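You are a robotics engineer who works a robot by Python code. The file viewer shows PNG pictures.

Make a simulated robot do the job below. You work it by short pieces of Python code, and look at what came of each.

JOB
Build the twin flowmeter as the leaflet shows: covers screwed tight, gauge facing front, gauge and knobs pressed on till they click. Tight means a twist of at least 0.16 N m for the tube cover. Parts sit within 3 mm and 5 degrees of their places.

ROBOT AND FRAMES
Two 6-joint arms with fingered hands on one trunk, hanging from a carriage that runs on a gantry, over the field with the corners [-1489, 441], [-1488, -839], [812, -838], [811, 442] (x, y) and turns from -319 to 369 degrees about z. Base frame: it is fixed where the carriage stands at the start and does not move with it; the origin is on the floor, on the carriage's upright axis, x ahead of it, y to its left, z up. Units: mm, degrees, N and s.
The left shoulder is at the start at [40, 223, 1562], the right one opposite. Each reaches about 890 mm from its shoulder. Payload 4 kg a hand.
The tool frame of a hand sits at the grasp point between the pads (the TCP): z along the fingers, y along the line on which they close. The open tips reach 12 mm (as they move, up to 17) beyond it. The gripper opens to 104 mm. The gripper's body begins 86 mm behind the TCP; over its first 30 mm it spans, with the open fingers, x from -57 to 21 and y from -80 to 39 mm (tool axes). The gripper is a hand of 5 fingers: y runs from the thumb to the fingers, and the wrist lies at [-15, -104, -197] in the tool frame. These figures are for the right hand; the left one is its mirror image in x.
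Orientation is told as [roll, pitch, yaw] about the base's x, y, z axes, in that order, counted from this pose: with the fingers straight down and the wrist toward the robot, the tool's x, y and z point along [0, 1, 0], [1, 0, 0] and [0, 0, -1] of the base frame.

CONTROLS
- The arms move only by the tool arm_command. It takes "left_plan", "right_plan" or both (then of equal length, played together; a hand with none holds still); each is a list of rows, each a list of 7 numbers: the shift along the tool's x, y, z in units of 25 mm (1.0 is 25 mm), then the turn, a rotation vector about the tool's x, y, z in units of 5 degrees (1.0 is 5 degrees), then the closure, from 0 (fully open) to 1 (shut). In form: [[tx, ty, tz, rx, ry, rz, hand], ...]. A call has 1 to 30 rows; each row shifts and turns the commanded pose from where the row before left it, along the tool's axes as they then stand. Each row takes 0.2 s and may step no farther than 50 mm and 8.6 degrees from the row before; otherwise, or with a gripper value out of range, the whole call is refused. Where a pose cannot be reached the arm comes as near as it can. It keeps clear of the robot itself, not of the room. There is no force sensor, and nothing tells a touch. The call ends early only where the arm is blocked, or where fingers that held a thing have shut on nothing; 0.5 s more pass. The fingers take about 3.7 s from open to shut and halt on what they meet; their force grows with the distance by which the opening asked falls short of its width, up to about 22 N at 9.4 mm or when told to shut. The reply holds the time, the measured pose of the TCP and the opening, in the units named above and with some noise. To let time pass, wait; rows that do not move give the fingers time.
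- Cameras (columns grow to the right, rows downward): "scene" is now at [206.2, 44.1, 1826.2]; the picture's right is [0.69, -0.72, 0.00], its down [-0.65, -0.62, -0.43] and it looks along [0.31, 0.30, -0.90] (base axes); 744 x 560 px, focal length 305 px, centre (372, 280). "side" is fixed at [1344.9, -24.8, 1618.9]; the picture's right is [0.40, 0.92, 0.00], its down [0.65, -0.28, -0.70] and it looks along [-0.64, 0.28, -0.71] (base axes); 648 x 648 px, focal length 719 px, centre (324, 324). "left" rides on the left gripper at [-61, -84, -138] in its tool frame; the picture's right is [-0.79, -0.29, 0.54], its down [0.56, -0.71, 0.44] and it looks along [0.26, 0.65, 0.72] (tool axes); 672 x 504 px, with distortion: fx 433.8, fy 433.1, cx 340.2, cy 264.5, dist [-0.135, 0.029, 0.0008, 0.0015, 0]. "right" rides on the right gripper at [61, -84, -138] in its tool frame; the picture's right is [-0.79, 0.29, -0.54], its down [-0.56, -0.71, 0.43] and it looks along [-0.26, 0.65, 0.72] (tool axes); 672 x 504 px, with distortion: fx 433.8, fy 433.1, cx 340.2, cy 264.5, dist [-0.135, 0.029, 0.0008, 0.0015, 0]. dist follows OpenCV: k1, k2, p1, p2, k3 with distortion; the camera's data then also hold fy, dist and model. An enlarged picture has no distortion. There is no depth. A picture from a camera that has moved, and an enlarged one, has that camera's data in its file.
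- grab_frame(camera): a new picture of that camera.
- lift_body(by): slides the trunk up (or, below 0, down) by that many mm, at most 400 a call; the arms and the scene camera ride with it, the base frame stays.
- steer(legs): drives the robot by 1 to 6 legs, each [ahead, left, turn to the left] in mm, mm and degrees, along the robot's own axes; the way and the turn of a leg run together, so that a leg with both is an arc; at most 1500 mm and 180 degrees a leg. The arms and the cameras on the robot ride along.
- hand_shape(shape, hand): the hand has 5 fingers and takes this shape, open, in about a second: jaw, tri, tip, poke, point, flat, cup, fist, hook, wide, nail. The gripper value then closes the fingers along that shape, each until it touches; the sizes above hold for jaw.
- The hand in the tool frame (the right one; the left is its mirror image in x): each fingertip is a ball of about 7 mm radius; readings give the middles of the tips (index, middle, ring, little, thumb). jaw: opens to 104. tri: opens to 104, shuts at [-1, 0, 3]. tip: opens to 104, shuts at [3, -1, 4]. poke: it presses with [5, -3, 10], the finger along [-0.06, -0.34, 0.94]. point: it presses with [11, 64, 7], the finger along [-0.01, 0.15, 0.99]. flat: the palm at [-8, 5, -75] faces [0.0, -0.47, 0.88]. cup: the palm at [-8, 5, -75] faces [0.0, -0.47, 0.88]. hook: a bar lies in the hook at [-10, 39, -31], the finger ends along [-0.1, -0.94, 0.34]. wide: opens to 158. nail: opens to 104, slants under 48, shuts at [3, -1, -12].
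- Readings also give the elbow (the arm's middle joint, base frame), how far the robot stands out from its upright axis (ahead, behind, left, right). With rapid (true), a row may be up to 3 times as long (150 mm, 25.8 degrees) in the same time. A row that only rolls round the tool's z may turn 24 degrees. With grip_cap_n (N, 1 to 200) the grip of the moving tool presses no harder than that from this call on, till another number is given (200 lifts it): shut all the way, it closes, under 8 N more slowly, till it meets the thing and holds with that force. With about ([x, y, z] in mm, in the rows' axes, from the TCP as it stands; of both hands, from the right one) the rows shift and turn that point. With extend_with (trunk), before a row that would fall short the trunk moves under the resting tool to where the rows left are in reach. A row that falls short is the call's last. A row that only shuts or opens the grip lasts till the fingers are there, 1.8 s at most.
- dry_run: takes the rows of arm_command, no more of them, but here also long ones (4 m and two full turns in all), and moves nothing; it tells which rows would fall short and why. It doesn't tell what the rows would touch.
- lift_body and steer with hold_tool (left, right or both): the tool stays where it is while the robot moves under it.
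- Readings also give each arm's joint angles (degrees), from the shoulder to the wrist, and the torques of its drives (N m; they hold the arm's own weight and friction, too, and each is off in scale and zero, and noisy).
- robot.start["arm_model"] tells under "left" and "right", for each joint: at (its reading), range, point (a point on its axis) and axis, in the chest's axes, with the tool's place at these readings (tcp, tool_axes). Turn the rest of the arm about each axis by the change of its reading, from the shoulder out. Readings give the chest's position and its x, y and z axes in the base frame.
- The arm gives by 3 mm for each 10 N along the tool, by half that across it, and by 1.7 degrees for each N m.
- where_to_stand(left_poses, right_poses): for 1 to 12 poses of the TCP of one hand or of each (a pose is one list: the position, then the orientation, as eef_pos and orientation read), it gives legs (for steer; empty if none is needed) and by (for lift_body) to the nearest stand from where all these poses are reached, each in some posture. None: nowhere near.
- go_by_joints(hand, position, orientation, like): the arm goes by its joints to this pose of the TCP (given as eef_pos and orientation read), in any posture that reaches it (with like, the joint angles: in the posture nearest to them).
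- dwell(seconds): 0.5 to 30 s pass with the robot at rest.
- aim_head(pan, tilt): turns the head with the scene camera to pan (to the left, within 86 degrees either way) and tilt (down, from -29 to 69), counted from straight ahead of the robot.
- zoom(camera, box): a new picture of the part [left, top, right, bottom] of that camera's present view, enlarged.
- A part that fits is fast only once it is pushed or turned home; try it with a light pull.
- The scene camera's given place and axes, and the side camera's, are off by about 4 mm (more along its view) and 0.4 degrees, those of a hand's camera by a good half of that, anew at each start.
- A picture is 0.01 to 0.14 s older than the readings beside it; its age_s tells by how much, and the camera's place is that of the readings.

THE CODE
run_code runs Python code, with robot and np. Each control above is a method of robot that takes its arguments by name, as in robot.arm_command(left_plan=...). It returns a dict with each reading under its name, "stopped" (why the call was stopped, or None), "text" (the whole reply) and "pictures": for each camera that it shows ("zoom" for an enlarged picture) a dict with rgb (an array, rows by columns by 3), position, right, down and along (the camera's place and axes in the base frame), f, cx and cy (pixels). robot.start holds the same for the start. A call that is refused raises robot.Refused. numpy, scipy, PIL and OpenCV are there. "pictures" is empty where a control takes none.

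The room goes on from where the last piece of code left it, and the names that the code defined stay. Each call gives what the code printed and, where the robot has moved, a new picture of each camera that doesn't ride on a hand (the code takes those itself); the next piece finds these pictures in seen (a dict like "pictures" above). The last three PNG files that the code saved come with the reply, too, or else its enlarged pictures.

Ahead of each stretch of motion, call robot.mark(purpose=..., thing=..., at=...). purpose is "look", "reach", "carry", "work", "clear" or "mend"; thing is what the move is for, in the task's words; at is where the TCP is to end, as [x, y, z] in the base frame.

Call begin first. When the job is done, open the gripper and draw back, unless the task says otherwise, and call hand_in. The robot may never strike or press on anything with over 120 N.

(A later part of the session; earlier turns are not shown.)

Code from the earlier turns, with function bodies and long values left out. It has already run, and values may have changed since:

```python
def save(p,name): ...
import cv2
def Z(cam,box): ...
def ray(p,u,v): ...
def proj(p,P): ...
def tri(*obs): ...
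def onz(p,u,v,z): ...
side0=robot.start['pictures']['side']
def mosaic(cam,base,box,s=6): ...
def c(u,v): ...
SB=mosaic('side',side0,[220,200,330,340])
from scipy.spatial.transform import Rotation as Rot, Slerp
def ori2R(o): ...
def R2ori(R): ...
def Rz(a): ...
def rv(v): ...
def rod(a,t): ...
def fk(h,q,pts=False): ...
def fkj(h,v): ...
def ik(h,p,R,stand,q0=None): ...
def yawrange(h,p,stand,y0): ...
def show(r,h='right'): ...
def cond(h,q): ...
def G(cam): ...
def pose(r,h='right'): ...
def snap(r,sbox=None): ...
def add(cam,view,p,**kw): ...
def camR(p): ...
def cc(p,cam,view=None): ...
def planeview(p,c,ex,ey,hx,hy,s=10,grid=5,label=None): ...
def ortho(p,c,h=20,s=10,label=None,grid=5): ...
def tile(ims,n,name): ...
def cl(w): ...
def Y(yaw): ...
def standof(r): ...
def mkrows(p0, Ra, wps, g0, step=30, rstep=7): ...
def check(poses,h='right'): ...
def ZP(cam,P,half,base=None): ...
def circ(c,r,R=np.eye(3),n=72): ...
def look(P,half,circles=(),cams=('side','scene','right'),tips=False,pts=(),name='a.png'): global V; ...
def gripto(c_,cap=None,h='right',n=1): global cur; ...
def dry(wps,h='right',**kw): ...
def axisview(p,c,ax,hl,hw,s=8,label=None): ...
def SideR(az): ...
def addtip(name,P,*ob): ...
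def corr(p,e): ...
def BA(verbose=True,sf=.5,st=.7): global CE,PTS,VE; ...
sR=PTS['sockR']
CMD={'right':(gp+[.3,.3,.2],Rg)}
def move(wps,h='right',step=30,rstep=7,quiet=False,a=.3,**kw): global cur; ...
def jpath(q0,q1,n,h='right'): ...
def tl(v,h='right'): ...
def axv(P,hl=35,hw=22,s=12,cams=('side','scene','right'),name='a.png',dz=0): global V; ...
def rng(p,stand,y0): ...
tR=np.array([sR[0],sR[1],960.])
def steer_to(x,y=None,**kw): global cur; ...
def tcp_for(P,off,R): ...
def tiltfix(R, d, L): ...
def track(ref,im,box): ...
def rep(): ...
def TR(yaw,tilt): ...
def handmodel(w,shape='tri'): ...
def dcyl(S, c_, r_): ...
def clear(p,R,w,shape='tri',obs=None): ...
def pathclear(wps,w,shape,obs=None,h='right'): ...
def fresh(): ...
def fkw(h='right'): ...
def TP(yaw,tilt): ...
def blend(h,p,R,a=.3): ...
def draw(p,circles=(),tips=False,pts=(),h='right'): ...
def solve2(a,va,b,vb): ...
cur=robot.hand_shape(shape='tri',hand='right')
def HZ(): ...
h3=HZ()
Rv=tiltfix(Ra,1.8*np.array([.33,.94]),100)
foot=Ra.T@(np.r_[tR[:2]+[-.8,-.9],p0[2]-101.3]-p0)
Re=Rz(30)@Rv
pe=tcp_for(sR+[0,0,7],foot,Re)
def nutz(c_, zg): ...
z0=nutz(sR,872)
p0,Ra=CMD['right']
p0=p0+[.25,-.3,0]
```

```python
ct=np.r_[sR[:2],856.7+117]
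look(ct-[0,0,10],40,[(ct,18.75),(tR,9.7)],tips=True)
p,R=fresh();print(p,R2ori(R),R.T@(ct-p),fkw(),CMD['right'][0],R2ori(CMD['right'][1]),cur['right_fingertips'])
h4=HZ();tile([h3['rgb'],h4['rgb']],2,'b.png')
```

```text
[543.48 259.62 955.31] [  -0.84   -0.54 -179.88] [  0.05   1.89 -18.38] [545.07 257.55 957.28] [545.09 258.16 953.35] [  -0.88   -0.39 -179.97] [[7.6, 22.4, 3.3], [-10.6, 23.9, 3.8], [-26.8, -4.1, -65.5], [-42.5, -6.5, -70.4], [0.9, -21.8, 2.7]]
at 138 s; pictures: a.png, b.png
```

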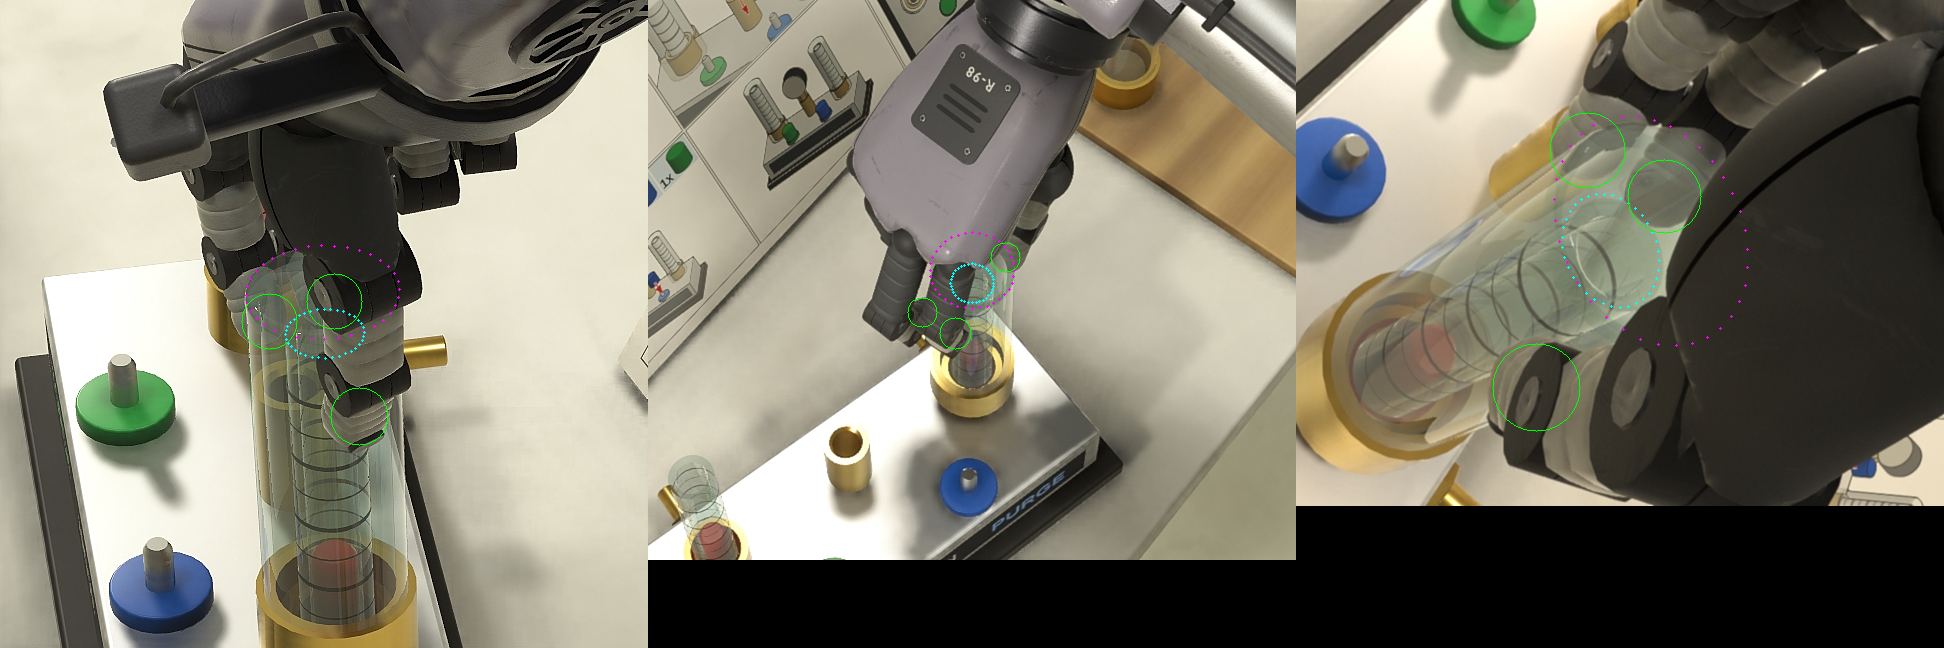

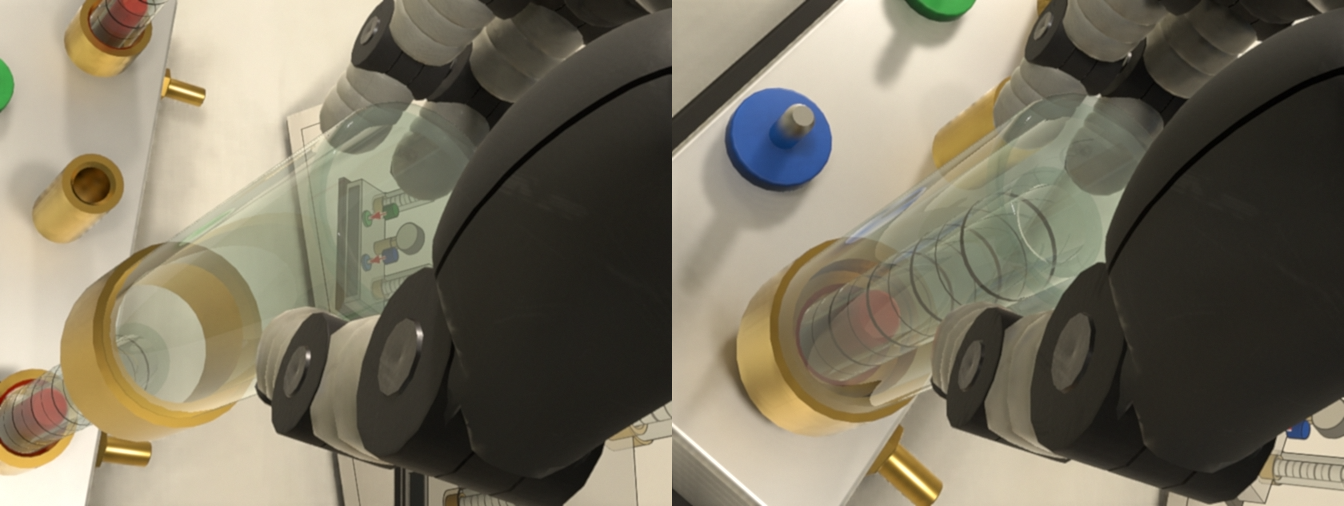

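```python
def bodychk():
    # shift (mm) of body features in the side picture against the start
    z=Z('side',[222,222,330,330]);k=z['f']/SB['f'];M=np.array([[k,0,z['cx']-k*SB['cx']],[0,k,z['cy']-k*SB['cy']]]);ref=cv2.warpAffine(SB['rgb'],M,(648,648));o={}
    g=lambda x:cv2.GaussianBlur(cv2.cvtColor(x,cv2.COLOR_RGB2GRAY).astype(np.float32),(0,0),1)
    for n,(u,v) in {'green':(150,270),'cornerFR':(192,639),'nipR':(590,546)}.items():
        u,v=(M@[u,v,1]).astype(int);m=cv2.matchTemplate(g(z['rgb'])[v-50:v+50,u-50:u+50],g(ref)[v-22:v+22,u-22:u+22],cv2.TM_CCOEFF_NORMED)
        m=cv2.resize(m,None,fx=5,fy=5,interpolation=cv2.INTER_CUBIC);y,x=np.unravel_index(m.argmax(),m.shape)
        o[n]=(round(float((x-2)/5-28)/3.9,1),round(float((y-2)/5-28)/3.9,1)) if m.max()>.8 else None
    return o
def yawof(): return R2ori(CMD['right'][1])[2]
def turn(y0,y1,c0,c1,z0,z1,off,deg=12,g=None,**kw):
    n=int(np.ceil(abs(y1-y0)/deg));Ra=CMD['right'][1];tilt=Rot.from_matrix(Y(y0).T@Ra).as_rotvec();wps=[]
    for i in range(1,n+1):
        t=i/n;R=Y(y0+(y1-y0)*t)@Rot.from_rotvec(tilt*(1-t)).as_matrix();c_=np.array(c0)[:2]*(1-t)+np.array(c1)[:2]*t
        wps.append((np.r_[c_-(R@np.r_[off,0])[:2],z0+(z1-z0)*t],R,g,50))
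    move(wps,rstep=25,a=0,quiet=True,**kw)
def st_(c_,zg): print('t',cur['clock'],'yaw',cur['right_orientation'],'pos',cur['right_eef_pos'],'cmd',CMD['right'][0],'w',cur['right_gripper_width'],'nut',nutz(c_,zg),'\n   tau',cur['right_joint torques'],bodychk(),np.array(cur['right_fingertips'])[[0,1,4]].tolist())
robot.mark(purpose='work',thing='first tube cover',at=[542,259,952])
st_(sR,855)
off=np.array([-.7,.5])
turn(180,140,[544.3,258.9],[543,259.2],954.8,955.2,off,deg=8);st_(sR,855)
turn(140,100,[543,259.2],sR,955.2,954.8,off,deg=8);st_(sR,855)
h5=HZ();tile([h4['rgb'],h5['rgb']],2,'b.png')
axv(sR,65,30,7,dz=40)
```

```text
t 138.1 yaw [-0.8, -0.6, -179.9] pos [545.1, 257.3, 957.0] cmd [545.09 258.16 953.35] w 32.2 nut 856.7 
   tau [8.21, 9.65, -2.58, 4.3, -0.88, 0.4, -0.11] {'green': (-0.1, -0.1), 'cornerFR': (0.1, -0.3), 'nipR': (-0.1, 0.1)} [[7.6, 22.4, 3.3], [-10.6, 23.9, 3.8], [0.9, -21.8, 2.7]]
t 139.4 yaw [0.2, -0.2, 140.2] pos [541.0, 257.9, 958.1] cmd [542.93 258.34 955.2 ] w 33.9 nut 856.4 
   tau [6.71, 9.28, -2.81, 5.53, -0.93, 0.97, -0.11] {'green': (-0.1, -0.1), 'cornerFR': (0.1, -0.2), 'nipR': (-0.1, 0.1)} [[8.2, 21.6, 4.3], [-10.3, 23.2, 3.9], [-0.3, -22.3, 2.0]]
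t 140.8 yaw [0.0, -0.3, 99.9] pos [541.5, 258.0, 956.8] cmd [541.16 258.69 954.8 ] w 31.7 nut 856.2 
   tau [5.34, 5.68, -2.7, 6.44, -0.94, 0.54, 0.0] {'green': (-0.1, -0.1), 'cornerFR': (0.1, -0.1), 'nipR': (-0.1, 0.1)} [[6.9, 21.1, 3.5], [-10.3, 23.2, 3.9], [0.8, -24.2, 3.1]]
side right= [0.33 0.94] elev 40
scene right= [ 0.64 -0.77] elev 65
right right= [ 0.89 -0.45] elev 61
at 141 s; pictures: scene, side, b.png, a.png
```

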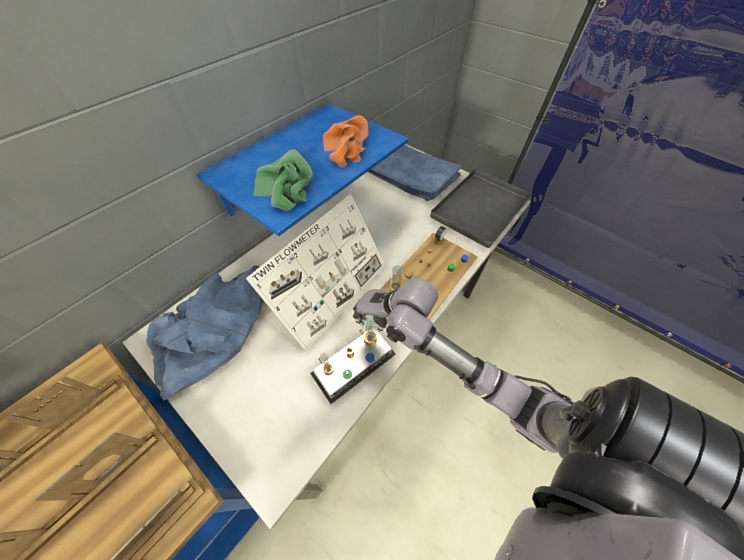

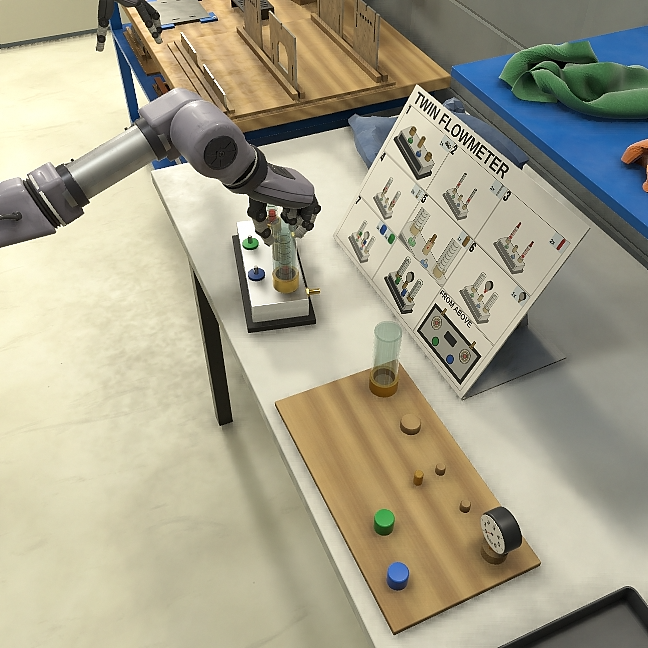

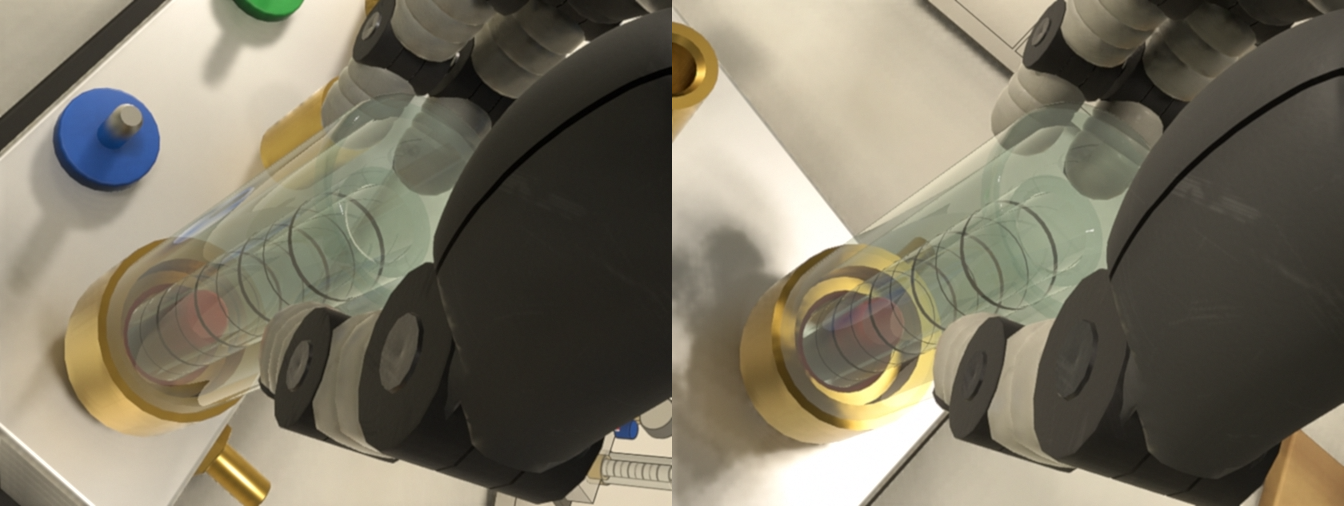

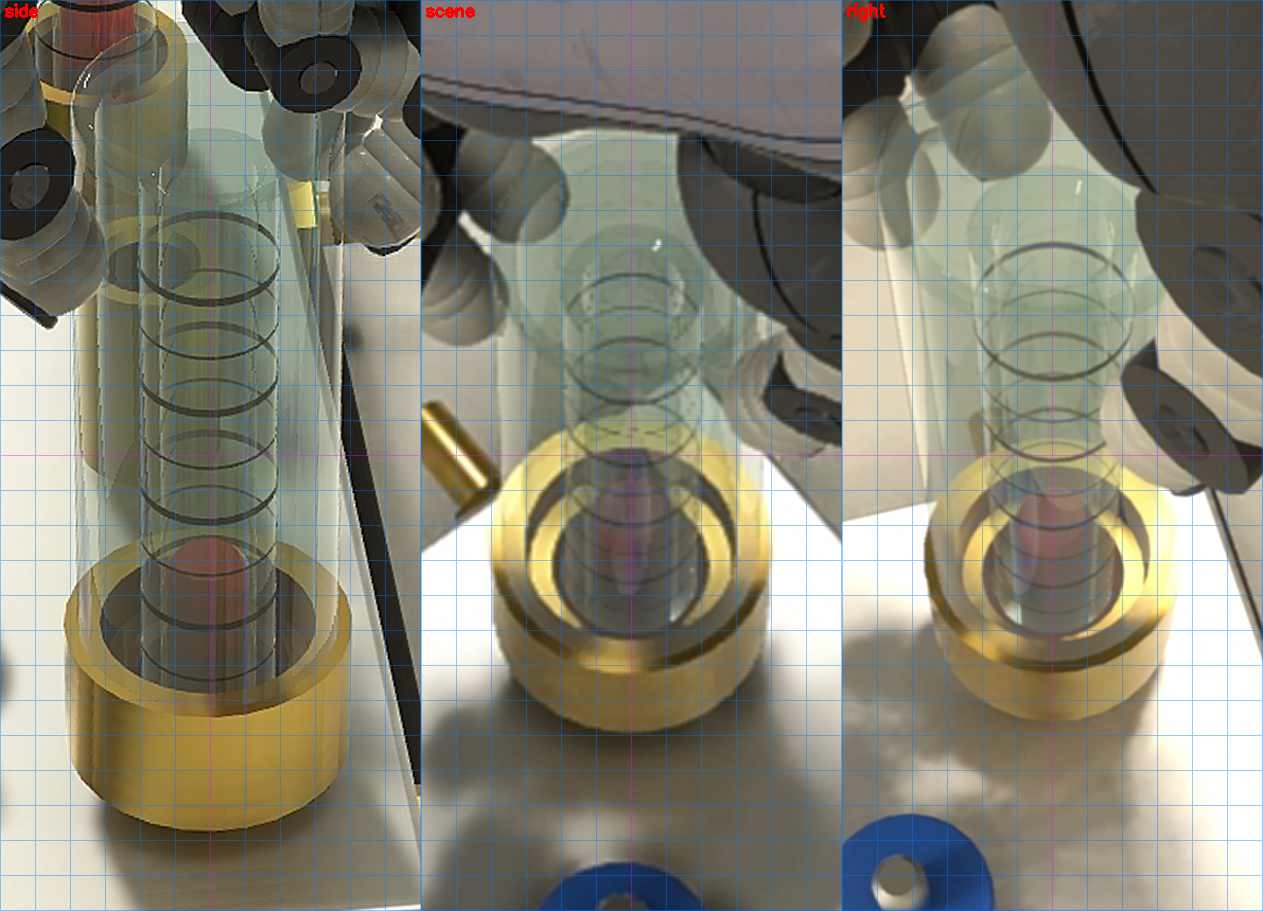

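```python
turn(100,-15,sR,sR,955,954.5,off,deg=12);st_(sR,855)
h6=HZ();tile([h5['rgb'],h6['rgb']],2,'b.png')
```

```text
t 143.2 yaw [0.1, -0.4, -15.4] pos [541.3, 261.0, 956.2] cmd [541.46 260.11 954.5 ] w 31.1 nut 855.6 
   tau [8.1, -0.99, -2.57, 5.74, -0.74, -0.88, 0.03] {'green': (-0.1, -0.1), 'cornerFR': (0.1, -0.1), 'nipR': (-0.1, 0.1)} [[7.7, 22.9, 3.8], [-10.3, 23.2, 3.9], [0.0, -23.8, 2.3]]
at 143 s; pictures: scene, side, b.png
```

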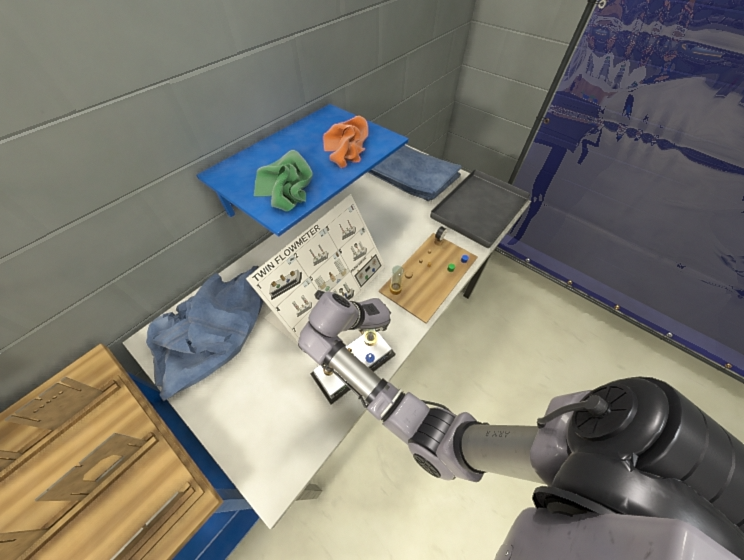

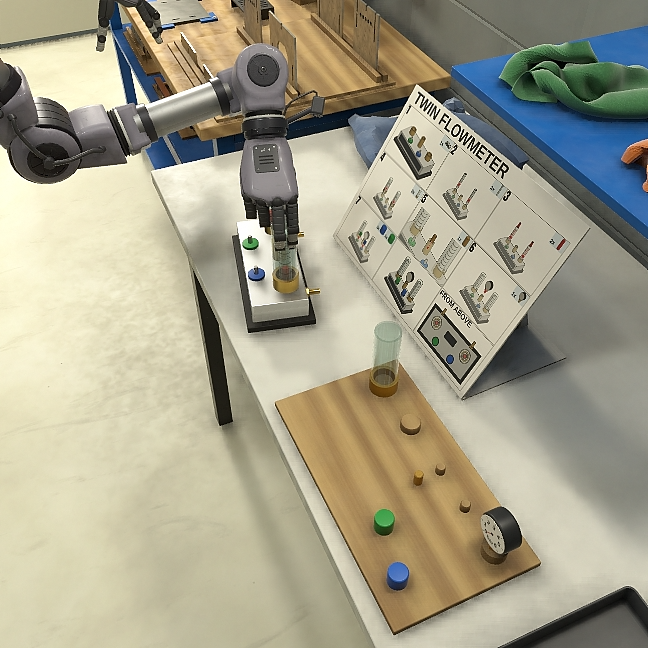

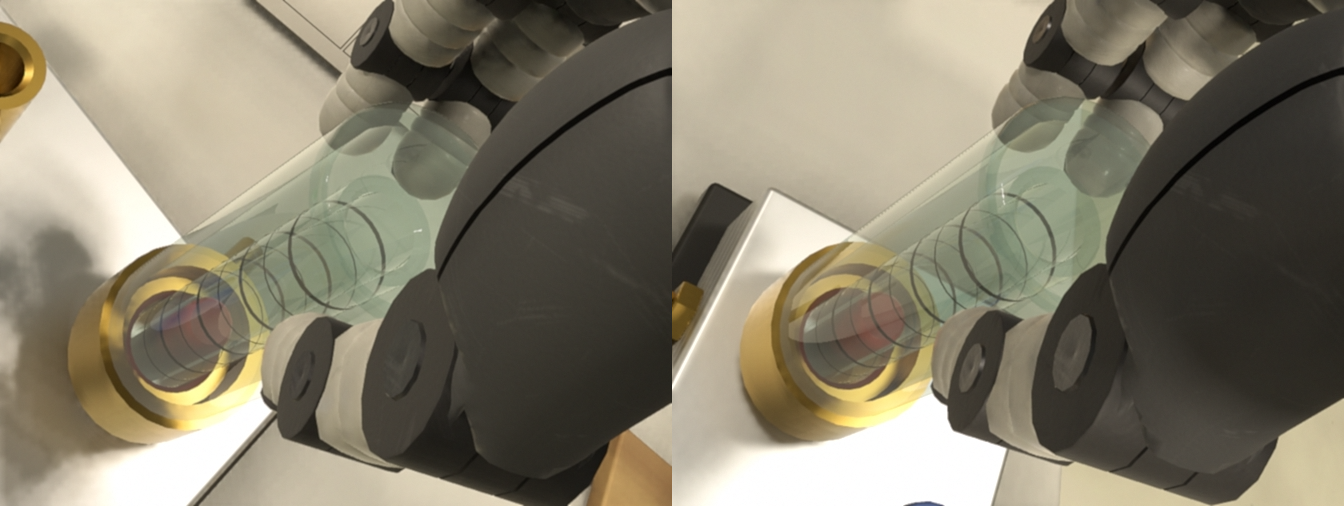

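```python
gripto(cl(50))
turn(-15,185,sR,[542.6,259.1],955,956,off,deg=18);st_(sR,855)
h7=HZ()
gripto(cl(24),7)
turn(185,125,[542.6,259.1],sR,956,955.3,off,deg=12);st_(sR,855)
turn(125,85,sR,sR,955.3,955,off,deg=10);st_(sR,855)
h8=HZ();tile([h7['rgb'],h8['rgb']],2,'b.png')
```

```text
t 144.6 stopped None pos [539.7, 258.7, 955.0] ori [0.0, -0.3, -15.1] w 48.9
  q [14.7, -5.3, 0.0, 84.1, -42.7, -106.3, 96.8] tau [9.4, 0.23, -2.44, 7.19, -1.13, -0.02, -0.03] chest [197.1, -185.8, 1420.2] [195.7, -188.4, 89.7]
  tips [[8.0, 31.6, 3.8], [-10.2, 31.7, 4.0], [-25.7, -7.1, -56.5], [-41.5, -9.1, -63.5], [-0.1, -33.0, 2.7]]
t 147.6 yaw [-0.2, -0.3, -175.0] pos [543.0, 257.9, 955.9] cmd [543.16 258.45 956.  ] w 49.6 nut 855.6 
   tau [9.65, 7.48, -2.5, 6.94, 0.04, -0.04, 0.06] {'green': (-0.1, -0.1), 'cornerFR': (0.1, -0.3), 'nipR': (-0.1, 0.1)} [[8.0, 31.6, 3.8], [-10.2, 31.7, 4.0], [-0.1, -33.0, 2.7]]
t 148.9 stopped None pos [542.5, 257.8, 955.8] ori [0.0, 0.0, -175.0] w 30.2
  q [16.6, 27.0, 0.0, 88.7, 65.4, -106.1, -85.2] tau [9.35, 8.43, -2.44, 6.55, 0.01, 0.01, 0.09] chest [197.1, -185.9, 1420.3] [195.7, -188.4, 89.7]
  tips [[7.4, 22.4, 3.8], [-10.5, 23.6, 4.5], [-25.9, -7.1, -59.9], [-41.9, -8.5, -66.4], [-0.2, -23.9, 2.8]]
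t 150.4 yaw [0.2, 0.2, 125.0] pos [540.3, 258.8, 955.5] cmd [541.48 258.49 955.3 ] w 29.3 nut 855.3 
   tau [6.99, 8.39, -2.42, 6.4, -0.47, 0.66, 0.03] {'green': (-0.1, -0.1), 'cornerFR': (0.1, -0.1), 'nipR': (-0.1, 0.1)} [[7.4, 22.4, 3.8], [-10.8, 22.2, 3.7], [-0.2, -23.9, 2.8]]
t 151.6 yaw [0.1, 0.0, 85.0] pos [540.4, 258.9, 956.7] cmd [541.02 258.86 955.  ] w 29.7 nut 855.0 
   tau [5.01, 5.45, -3.11, 7.14, -0.95, 0.24, 0.0] {'green': (-0.1, -0.1), 'cornerFR': (0.1, -0.1), 'nipR': (-0.1, 0.1)} [[7.4, 22.4, 3.8], [-9.3, 23.0, 3.8], [-0.2, -23.9, 2.8]]
at 152 s; pictures: scene, side, b.png
```

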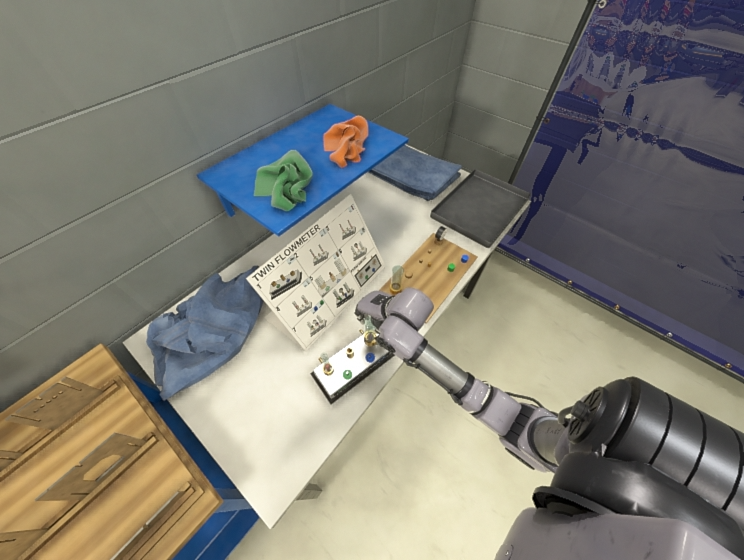

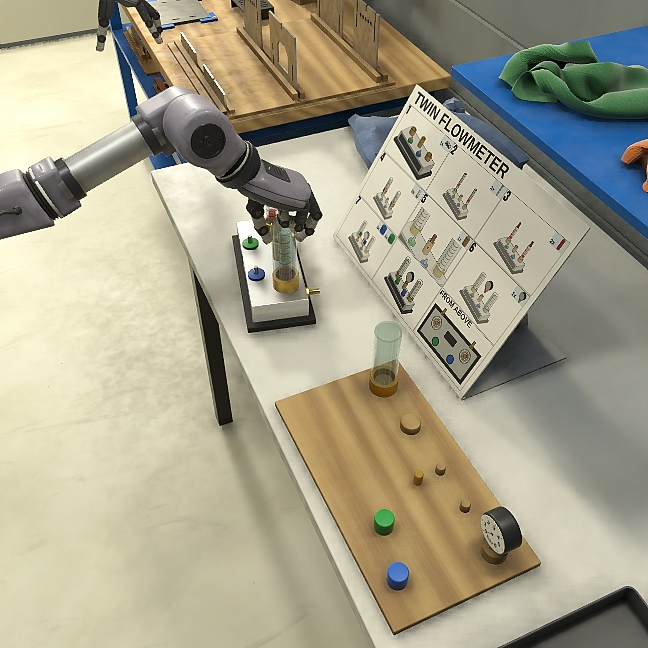

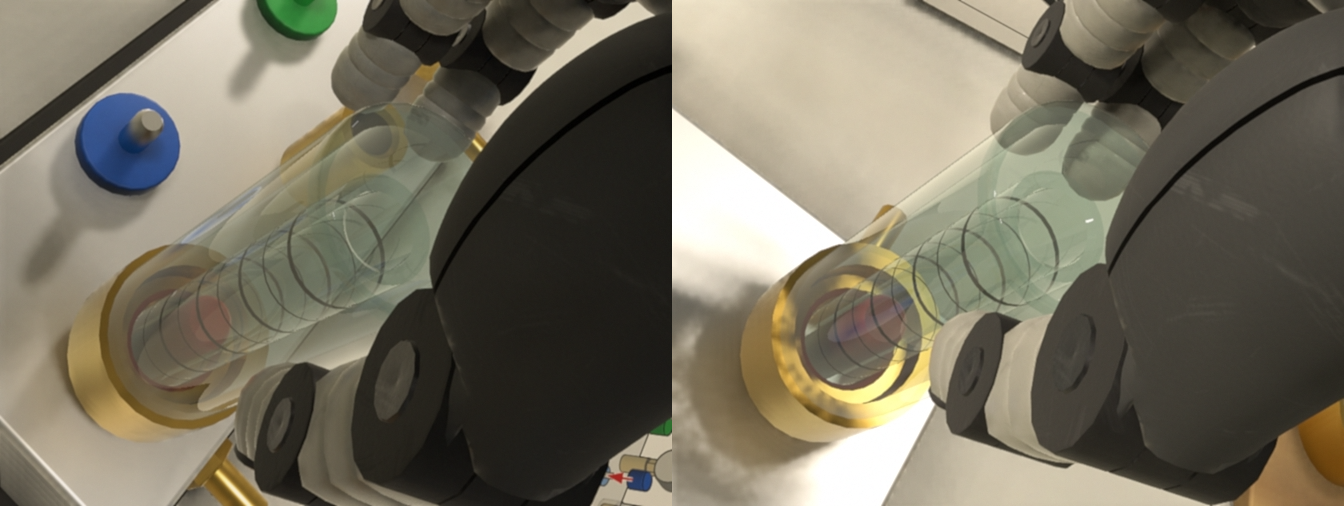

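```python
def nutz(c_,zg):
    p=ZP('side',np.r_[c_[:2],865],40,base=side0);d=p['position']-c_;az=np.arctan2(d[1],d[0]);g=cv2.GaussianBlur(p['rgb'].astype(np.float32),(0,0),1)
    zs=np.arange(zg-7,zg+7,.05);t=az+np.radians(np.r_[-70:71:1])
    P=np.stack(np.broadcast_arrays(c_[0]+21*np.cos(t)[None],c_[1]+21*np.sin(t)[None],zs[:,None]),-1)
    uv=proj(p,P.reshape(-1,3)).reshape(len(zs),len(t),2).astype(np.float32);prof=cv2.remap(g,uv[...,0],uv[...,1],cv2.INTER_CUBIC)
    e=np.sqrt(np.linalg.norm(np.gradient(prof,axis=0),axis=2)).mean(1);i=e.argmax();w=np.clip(e-.7*e[i],0,None)*(abs(zs-zs[i])<1);return round(float(w@zs/w.sum()),2)
st_(sR,855)
turn(85,35,sR,sR,955,954.7,off,deg=10);st_(sR,855)
b=bodychk();assert all(v is None or max(map(abs,v))<1 for v in b.values())
turn(35,-15,sR,sR,954.7,954.4,off,deg=10);st_(sR,855)
h9=HZ();tile([h8['rgb'],h9['rgb']],2,'b.png')
```

```text
t 151.6 yaw [0.1, 0.0, 85.0] pos [540.4, 258.9, 956.7] cmd [541.02 258.86 955.  ] w 29.7 nut 855.05 
   tau [5.01, 5.45, -3.11, 7.14, -0.95, 0.24, 0.0] {'green': (-0.1, -0.1), 'cornerFR': (0.1, -0.1), 'nipR': (-0.1, 0.1)} [[7.4, 22.4, 3.8], [-9.3, 23.0, 3.8], [-0.2, -23.9, 2.8]]
t 153.0 yaw [0.2, -0.2, 34.8] pos [541.7, 260.0, 955.9] cmd [540.95 259.59 954.7 ] w 29.6 nut 854.77 
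   tau [5.72, -0.54, -2.31, 7.02, -0.81, -0.18, 0.06] {'green': (0.1, 0.1), 'cornerFR': (0.1, 0.0), 'nipR': (-0.1, 0.1)} [[7.8, 22.1, 5.0], [-9.3, 23.0, 3.8], [0.0, -22.9, 2.6]]
t 154.5 yaw [0.2, -0.4, -15.4] pos [542.9, 261.0, 955.0] cmd [541.46 260.11 954.4 ] w 29.7 nut 854.49 
   tau [8.04, -2.01, -2.98, 6.59, -0.87, -0.5, -0.08] {'green': (-0.1, -0.1), 'cornerFR': (0.1, -0.1), 'nipR': (-0.1, 0.1)} [[8.1, 23.3, 5.0], [-9.3, 23.0, 3.8], [0.5, -22.9, 2.4]]
at 154 s; pictures: scene, side, b.png
```

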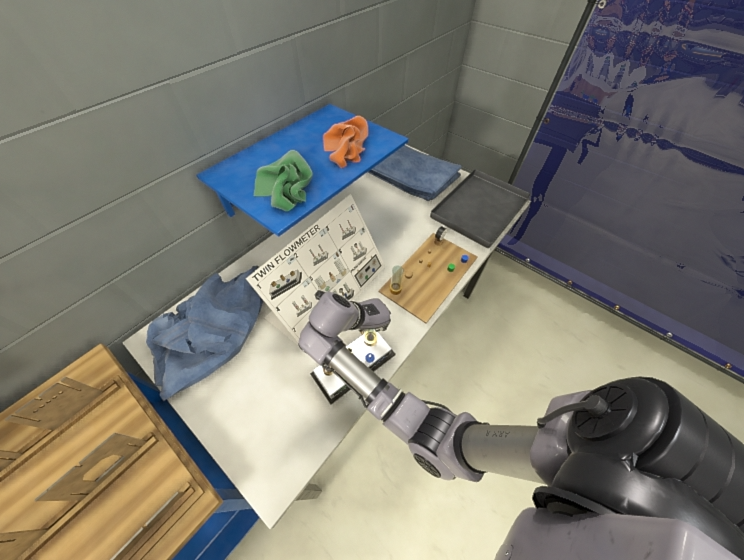

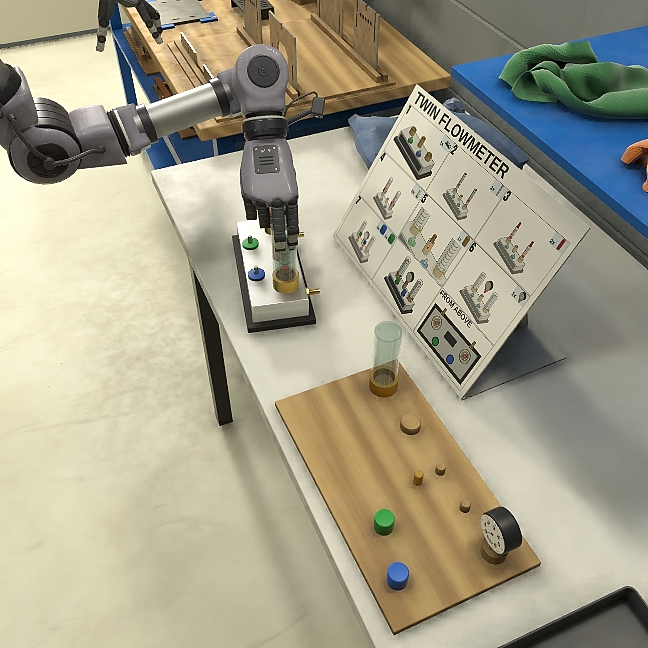

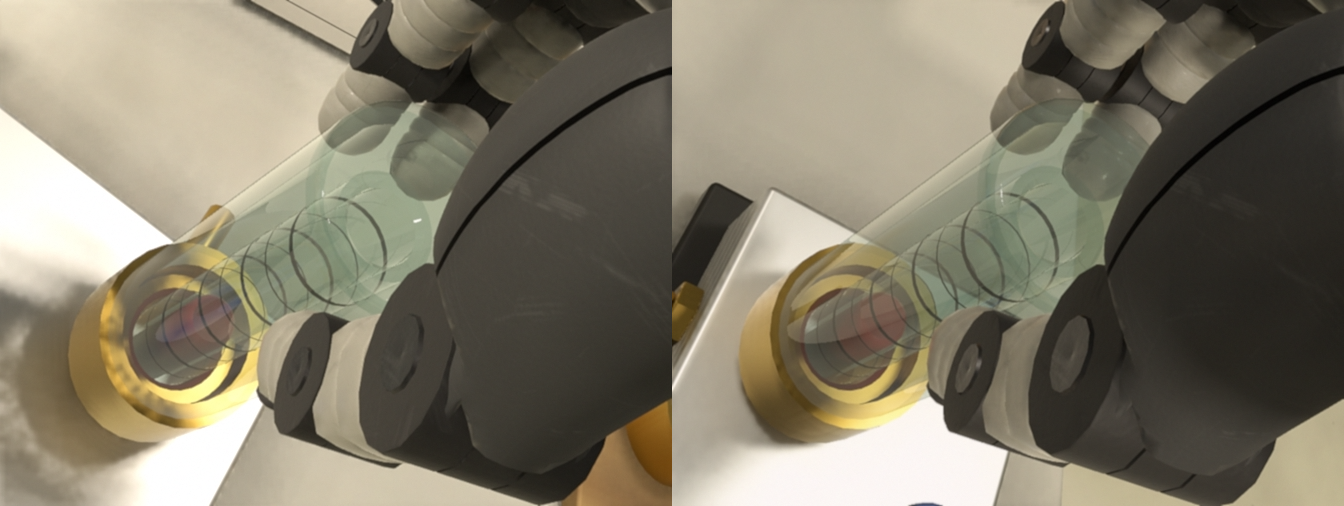

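```python
def moved(): return any(v is not None and max(map(abs,v))>1 for v in bodychk().values())
def stroke(c_,ys,cs,hz,cap=7):
    z=nutz(c_,854)
    for i in range(len(ys)-1):
        exp=(ys[i]-ys[i+1])/180
        turn(ys[i],ys[i+1],cs[i],cs[i+1],CMD['right'][0][2],z-exp+hz,off,deg=12.6);st_(c_,854)
        z2=nutz(c_,854);print('   turned %.0f of %.0f'%((z-z2)*180,exp*180))
        if (z-z2)*180<exp*180-12 or moved():return ys[i+1]
        z=z2
    return None
cH=np.array([542.6,259.1])
gripto(cl(50))
turn(-15,185,sR,cH,954.4,955,off,deg=20)
gripto(cl(24),7)
ystop=stroke(sR,[185,135,85,35,-15],[cH,sR,sR,sR,sR],100.2);print(ystop)
h10=HZ();tile([h9['rgb'],h10['rgb']],2,'b.png')
```

```text
t 156.0 stopped None pos [541.9, 259.0, 955.2] ori [0.2, -0.3, -15.1] w 49.8
  q [14.6, -5.3, 0.0, 84.2, -42.7, -106.2, 96.8] tau [8.78, 0.42, -2.33, 6.88, -1.15, -0.15, 0.07] chest [197.1, -185.8, 1420.2] [195.7, -188.4, 89.7]
  tips [[8.5, 31.9, 3.8], [-9.1, 32.3, 3.5], [-26.5, -6.9, -56.0], [-41.5, -9.0, -62.0], [0.1, -32.8, 2.3]]
t 159.8 stopped None pos [542.5, 258.1, 956.0] ori [0.1, 0.1, -174.8] w 32.0
  q [16.7, 26.8, 0.0, 88.6, 65.0, -106.1, -85.5] tau [9.56, 7.53, -2.08, 6.81, 0.0, -0.04, 0.06] chest [197.0, -185.9, 1420.2] [195.7, -188.4, 89.7]
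  tips [[7.6, 21.8, 4.8], [-10.0, 22.2, 4.6], [-26.3, -6.2, -60.1], [-41.5, -9.2, -65.1], [0.1, -24.0, 2.6]]
t 161.1 yaw [-0.1, 0.3, 135.0] pos [541.8, 257.6, 956.1] cmd [541.62 258.45 954.44] w 31.3 nut 854.27 
   tau [6.62, 7.79, -2.67, 7.21, -0.11, 0.72, 0.04] {'green': (-0.1, -0.1), 'cornerFR': (0.1, -0.1), 'nipR': (-0.1, 0.1)} [[7.8, 22.2, 4.0], [-10.0, 22.2, 4.6], [-0.3, -24.5, 3.4]]
   turned 45 of 50
t 162.3 yaw [-0.1, 0.1, 85.0] pos [539.7, 259.1, 955.2] cmd [541.02 258.86 954.19] w 32.1 nut 853.98 
   tau [5.49, 4.21, -2.31, 7.42, -0.64, 0.56, 0.05] {'green': (-0.1, -0.1), 'cornerFR': (0.1, -0.1), 'nipR': (-0.1, 0.1)} [[7.2, 23.4, 3.6], [-9.9, 22.9, 3.6], [0.7, -23.6, 3.5]]
   turned 52 of 50
t 163.6 yaw [-0.1, 0.0, 34.9] pos [539.6, 260.3, 955.1] cmd [540.95 259.59 953.9 ] w 32.4 nut 853.68 
   tau [6.22, -0.66, -2.66, 8.16, -0.93, 0.15, 0.05] {'green': (-0.1, -0.1), 'cornerFR': (0.1, 0.0), 'nipR': (-0.1, 0.1)} [[7.2, 23.4, 3.6], [-9.9, 22.9, 3.6], [0.7, -23.6, 3.5]]
   turned 54 of 50
t 164.9 yaw [0.4, -0.1, -15.2] pos [541.5, 259.1, 956.0] cmd [541.46 260.11 953.6 ] w 31.6 nut 853.4 
   tau [8.94, -2.17, -2.34, 6.74, -0.99, -0.73, -0.01] {'green': (-0.1, -0.1), 'cornerFR': (0.1, -0.1), 'nipR': (-0.1, 0.1)} [[7.2, 23.4, 3.6], [-9.9, 22.9, 3.6], [1.0, -24.2, 2.7]]
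   turned 50 of 50
None
at 165 s; pictures: scene, side, b.png
```

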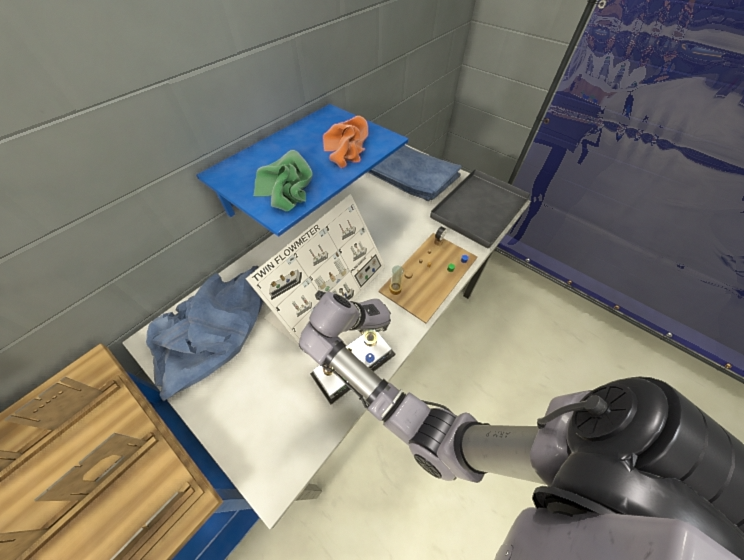

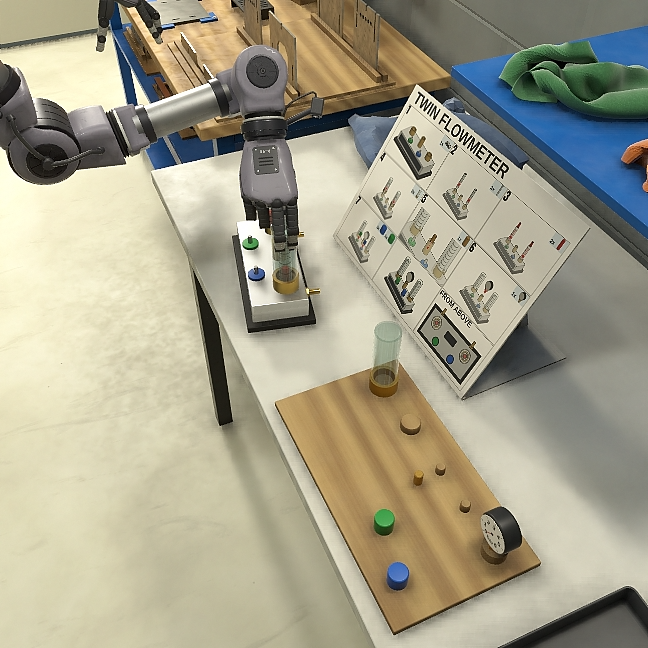

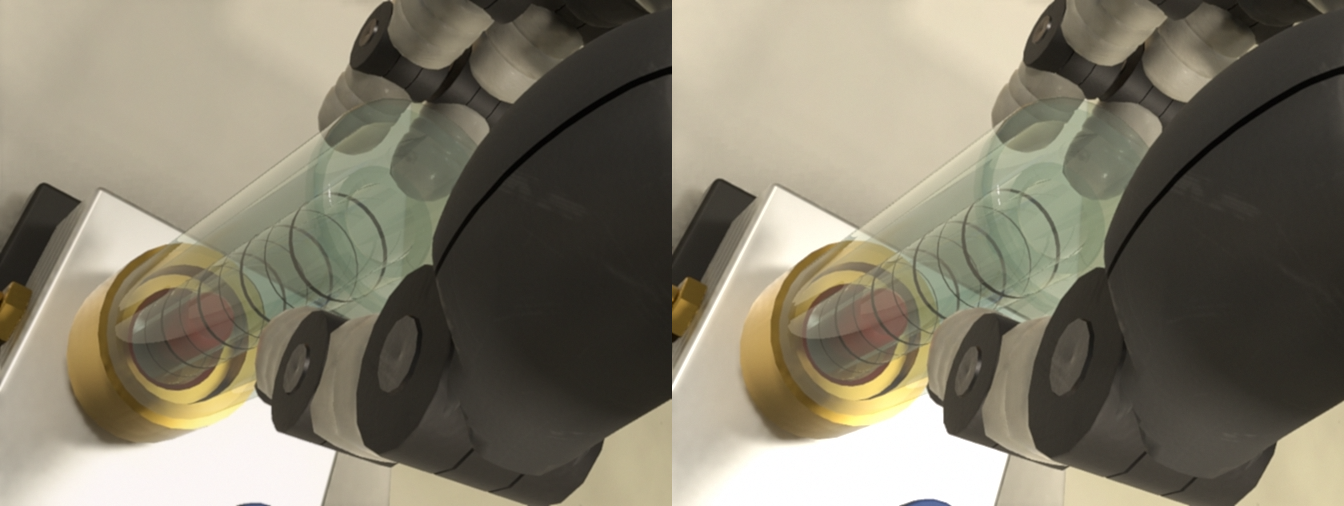

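```python
for k in range(3):
    z=nutz(sR,854)
    gripto(cl(50))
    turn(-15,185,sR,cH,CMD['right'][0][2],z+100.5,off,deg=20)
    gripto(cl(24),7)
    ystop=stroke(sR,[185,110,50,-15],[cH,sR,sR,sR],100.2);print(ystop)
    if ystop is not None:break
h11=HZ();tile([h10['rgb'],h11['rgb']],2,'b.png')
axv(sR,65,30,7,dz=40)
```

```text
t 166.5 stopped None pos [540.2, 260.7, 954.4] ori [0.1, -0.1, -15.0] w 49.7
  q [14.5, -5.3, 0.0, 84.5, -42.4, -106.1, 96.6] tau [9.8, -0.23, -2.76, 7.21, -1.21, -0.14, 0.02] chest [197.4, -185.6, 1419.5] [195.7, -188.4, 89.7]
  tips [[8.0, 31.6, 4.3], [-10.7, 32.1, 3.8], [-25.9, -7.3, -56.2], [-42.3, -9.6, -62.1], [0.0, -31.8, 3.0]]
t 170.2 stopped None pos [541.9, 259.0, 954.1] ori [0.2, -0.1, -175.0] w 34.2
  q [16.7, 26.8, 0.0, 88.2, 65.1, -105.9, -85.6] tau [9.88, 7.7, -1.96, 6.21, 0.33, 0.03, 0.08] chest [197.5, -185.6, 1419.5] [195.7, -188.4, 89.7]
  tips [[8.4, 22.0, 3.8], [-9.8, 23.3, 3.2], [-26.0, -6.3, -60.1], [-41.9, -8.6, -66.0], [0.4, -24.4, 2.7]]
t 171.9 yaw [-0.2, -0.2, 109.8] pos [541.4, 259.7, 953.7] cmd [541.28 258.59 953.23] w 33.8 nut 852.99 
   tau [5.61, 7.03, -2.38, 7.54, -0.7, 0.9, 0.07] {'green': (-0.1, -0.1), 'cornerFR': (0.1, -0.1), 'nipR': (-0.1, 0.1)} [[8.4, 22.0, 3.8], [-10.1, 22.6, 4.2], [0.4, -24.4, 2.7]]
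   turned 83 of 75
t 173.4 yaw [-0.1, -0.4, 49.9] pos [539.9, 260.1, 953.3] cmd [540.91 259.37 952.86] w 33.8 nut 852.61 
   tau [6.95, 1.67, -2.53, 7.49, -1.15, 0.59, -0.02] {'green': (-0.1, -0.1), 'cornerFR': (0.1, -0.1), 'nipR': (-0.1, 0.1)} [[7.7, 23.3, 3.7], [-9.8, 23.7, 3.4], [0.2, -22.9, 2.4]]
   turned 70 of 60
t 175.1 yaw [0.1, -0.4, -14.9] pos [541.1, 261.2, 952.5] cmd [541.46 260.11 952.44] w 33.6 nut 852.2 
   tau [8.23, -0.67, -2.55, 6.62, -0.88, -0.75, 0.02] {'green': (-0.1, -0.1), 'cornerFR': (0.1, -0.1), 'nipR': (-0.1, 0.1)} [[7.7, 23.3, 3.7], [-10.1, 23.3, 4.2], [0.2, -22.8, 3.4]]
   turned 72 of 65
None
t 176.5 stopped None pos [539.4, 259.9, 952.9] ori [-0.3, -0.2, -14.8] w 49.7
  q [14.6, -5.3, 0.0, 83.9, -42.5, -106.1, 96.7] tau [9.44, 0.09, -1.61, 7.07, -1.13, -0.13, -0.11] chest [197.4, -185.6, 1419.5] [195.7, -188.4, 89.7]
  tips [[7.5, 32.1, 4.8], [-9.6, 31.8, 4.0], [-26.0, -6.8, -56.6], [-41.3, -9.6, -62.6], [0.2, -32.2, 2.9]]
t 180.1 stopped None pos [541.2, 258.1, 953.3] ori [0.4, -0.1, -174.8] w 33.7
  q [17.0, 26.4, 0.0, 87.6, 64.6, -106.1, -86.0] tau [9.28, 7.1, -2.79, 6.8, 0.46, 0.04, 0.09] chest [197.6, -185.6, 1419.6] [195.7, -188.4, 89.7]
  tips [[8.3, 23.6, 4.1], [-10.8, 22.9, 2.6], [-25.9, -6.8, -58.6], [-42.3, -10.1, -64.8], [-0.2, -25.0, 3.6]]
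t 181.8 yaw [0.2, 0.1, 109.9] pos [542.3, 258.6, 952.5] cmd [541.28 258.59 952.04] w 33.3 nut 851.77 
   tau [6.11, 7.0, -3.1, 7.79, -0.32, 1.02, 0.1] {'green': (-0.1, -0.1), 'cornerFR': (0.1, -0.1), 'nipR': (-0.1, 0.1)} [[8.3, 23.6, 4.1], [-10.3, 21.8, 3.0], [-0.2, -25.0, 3.6]]
   turned 88 of 75
t 183.4 yaw [-0.1, 0.0, 49.9] pos [541.9, 258.8, 952.3] cmd [540.91 259.37 951.64] w 32.7 nut 851.3 
   tau [6.37, -0.12, -2.5, 7.9, -0.4, 0.92, 0.16] {'green': (-0.1, -0.1), 'cornerFR': (0.1, -0.1), 'nipR': (-0.1, 0.1)} [[8.3, 23.6, 4.1], [-9.7, 22.9, 3.1], [0.1, -22.5, 2.2]]
   turned 85 of 60
t 184.9 yaw [0.0, -0.1, -15.0] pos [541.9, 258.9, 951.5] cmd [541.46 260.11 951.14] w 33.8 nut 850.93 
   tau [9.66, -0.6, -2.54, 6.38, -0.87, 0.05, 0.05] {'green': (0.1, 0.1), 'cornerFR': (0.1, -0.1), 'nipR': (-0.1, 0.1)} [[8.3, 23.6, 4.1], [-9.7, 22.9, 3.1], [1.4, -23.1, 1.6]]
   turned 67 of 65
None
t 186.3 stopped None pos [541.5, 258.8, 951.3] ori [-0.2, 0.2, -14.9] w 48.8
  q [14.6, -5.1, 0.0, 83.8, -42.1, -105.9, 96.9] tau [9.5, 0.09, -2.1, 7.13, -1.12, -0.12, 0.07] chest [197.4, -185.6, 1419.5] [195.7, -188.4, 89.7]
  tips [[8.2, 32.0, 4.0], [-9.5, 32.1, 4.1], [-25.5, -8.5, -55.9], [-42.4, -9.5, -62.4], [0.1, -31.9, 3.0]]
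t 190.2 stopped None pos [541.8, 258.4, 951.6] ori [0.1, -0.1, -175.1] w 31.0
  q [16.8, 26.5, 0.0, 87.7, 64.7, -105.7, -85.9] tau [8.76, 8.24, -2.64, 6.44, -0.1, -0.09, -0.01] chest [197.4, -185.6, 1419.6] [195.7, -188.4, 89.7]
  tips [[7.7, 21.7, 3.7], [-10.4, 22.5, 3.8], [-26.0, -6.9, -59.7], [-41.3, -9.9, -65.9], [0.2, -24.9, 2.6]]
t 191.9 yaw [0.0, -0.2, 110.1] pos [538.8, 259.4, 951.6] cmd [541.28 258.59 950.75] w 31.1 nut 850.66 
   tau [5.07, 7.68, -2.64, 5.8, -1.06, 0.5, 0.07] {'green': (-0.1, -0.1), 'cornerFR': (0.1, -0.1), 'nipR': (-0.1, 0.1)} [[6.9, 20.3, 3.4], [-10.4, 22.5, 3.8], [-1.9, -24.5, 2.4]]
   turned 56 of 75
110
side right= [0.33 0.94] elev 40
scene right= [ 0.64 -0.77] elev 65
right right= [ 0.96 -0.29] elev 60
at 192 s; pictures: scene, side, b.png, a.png
```

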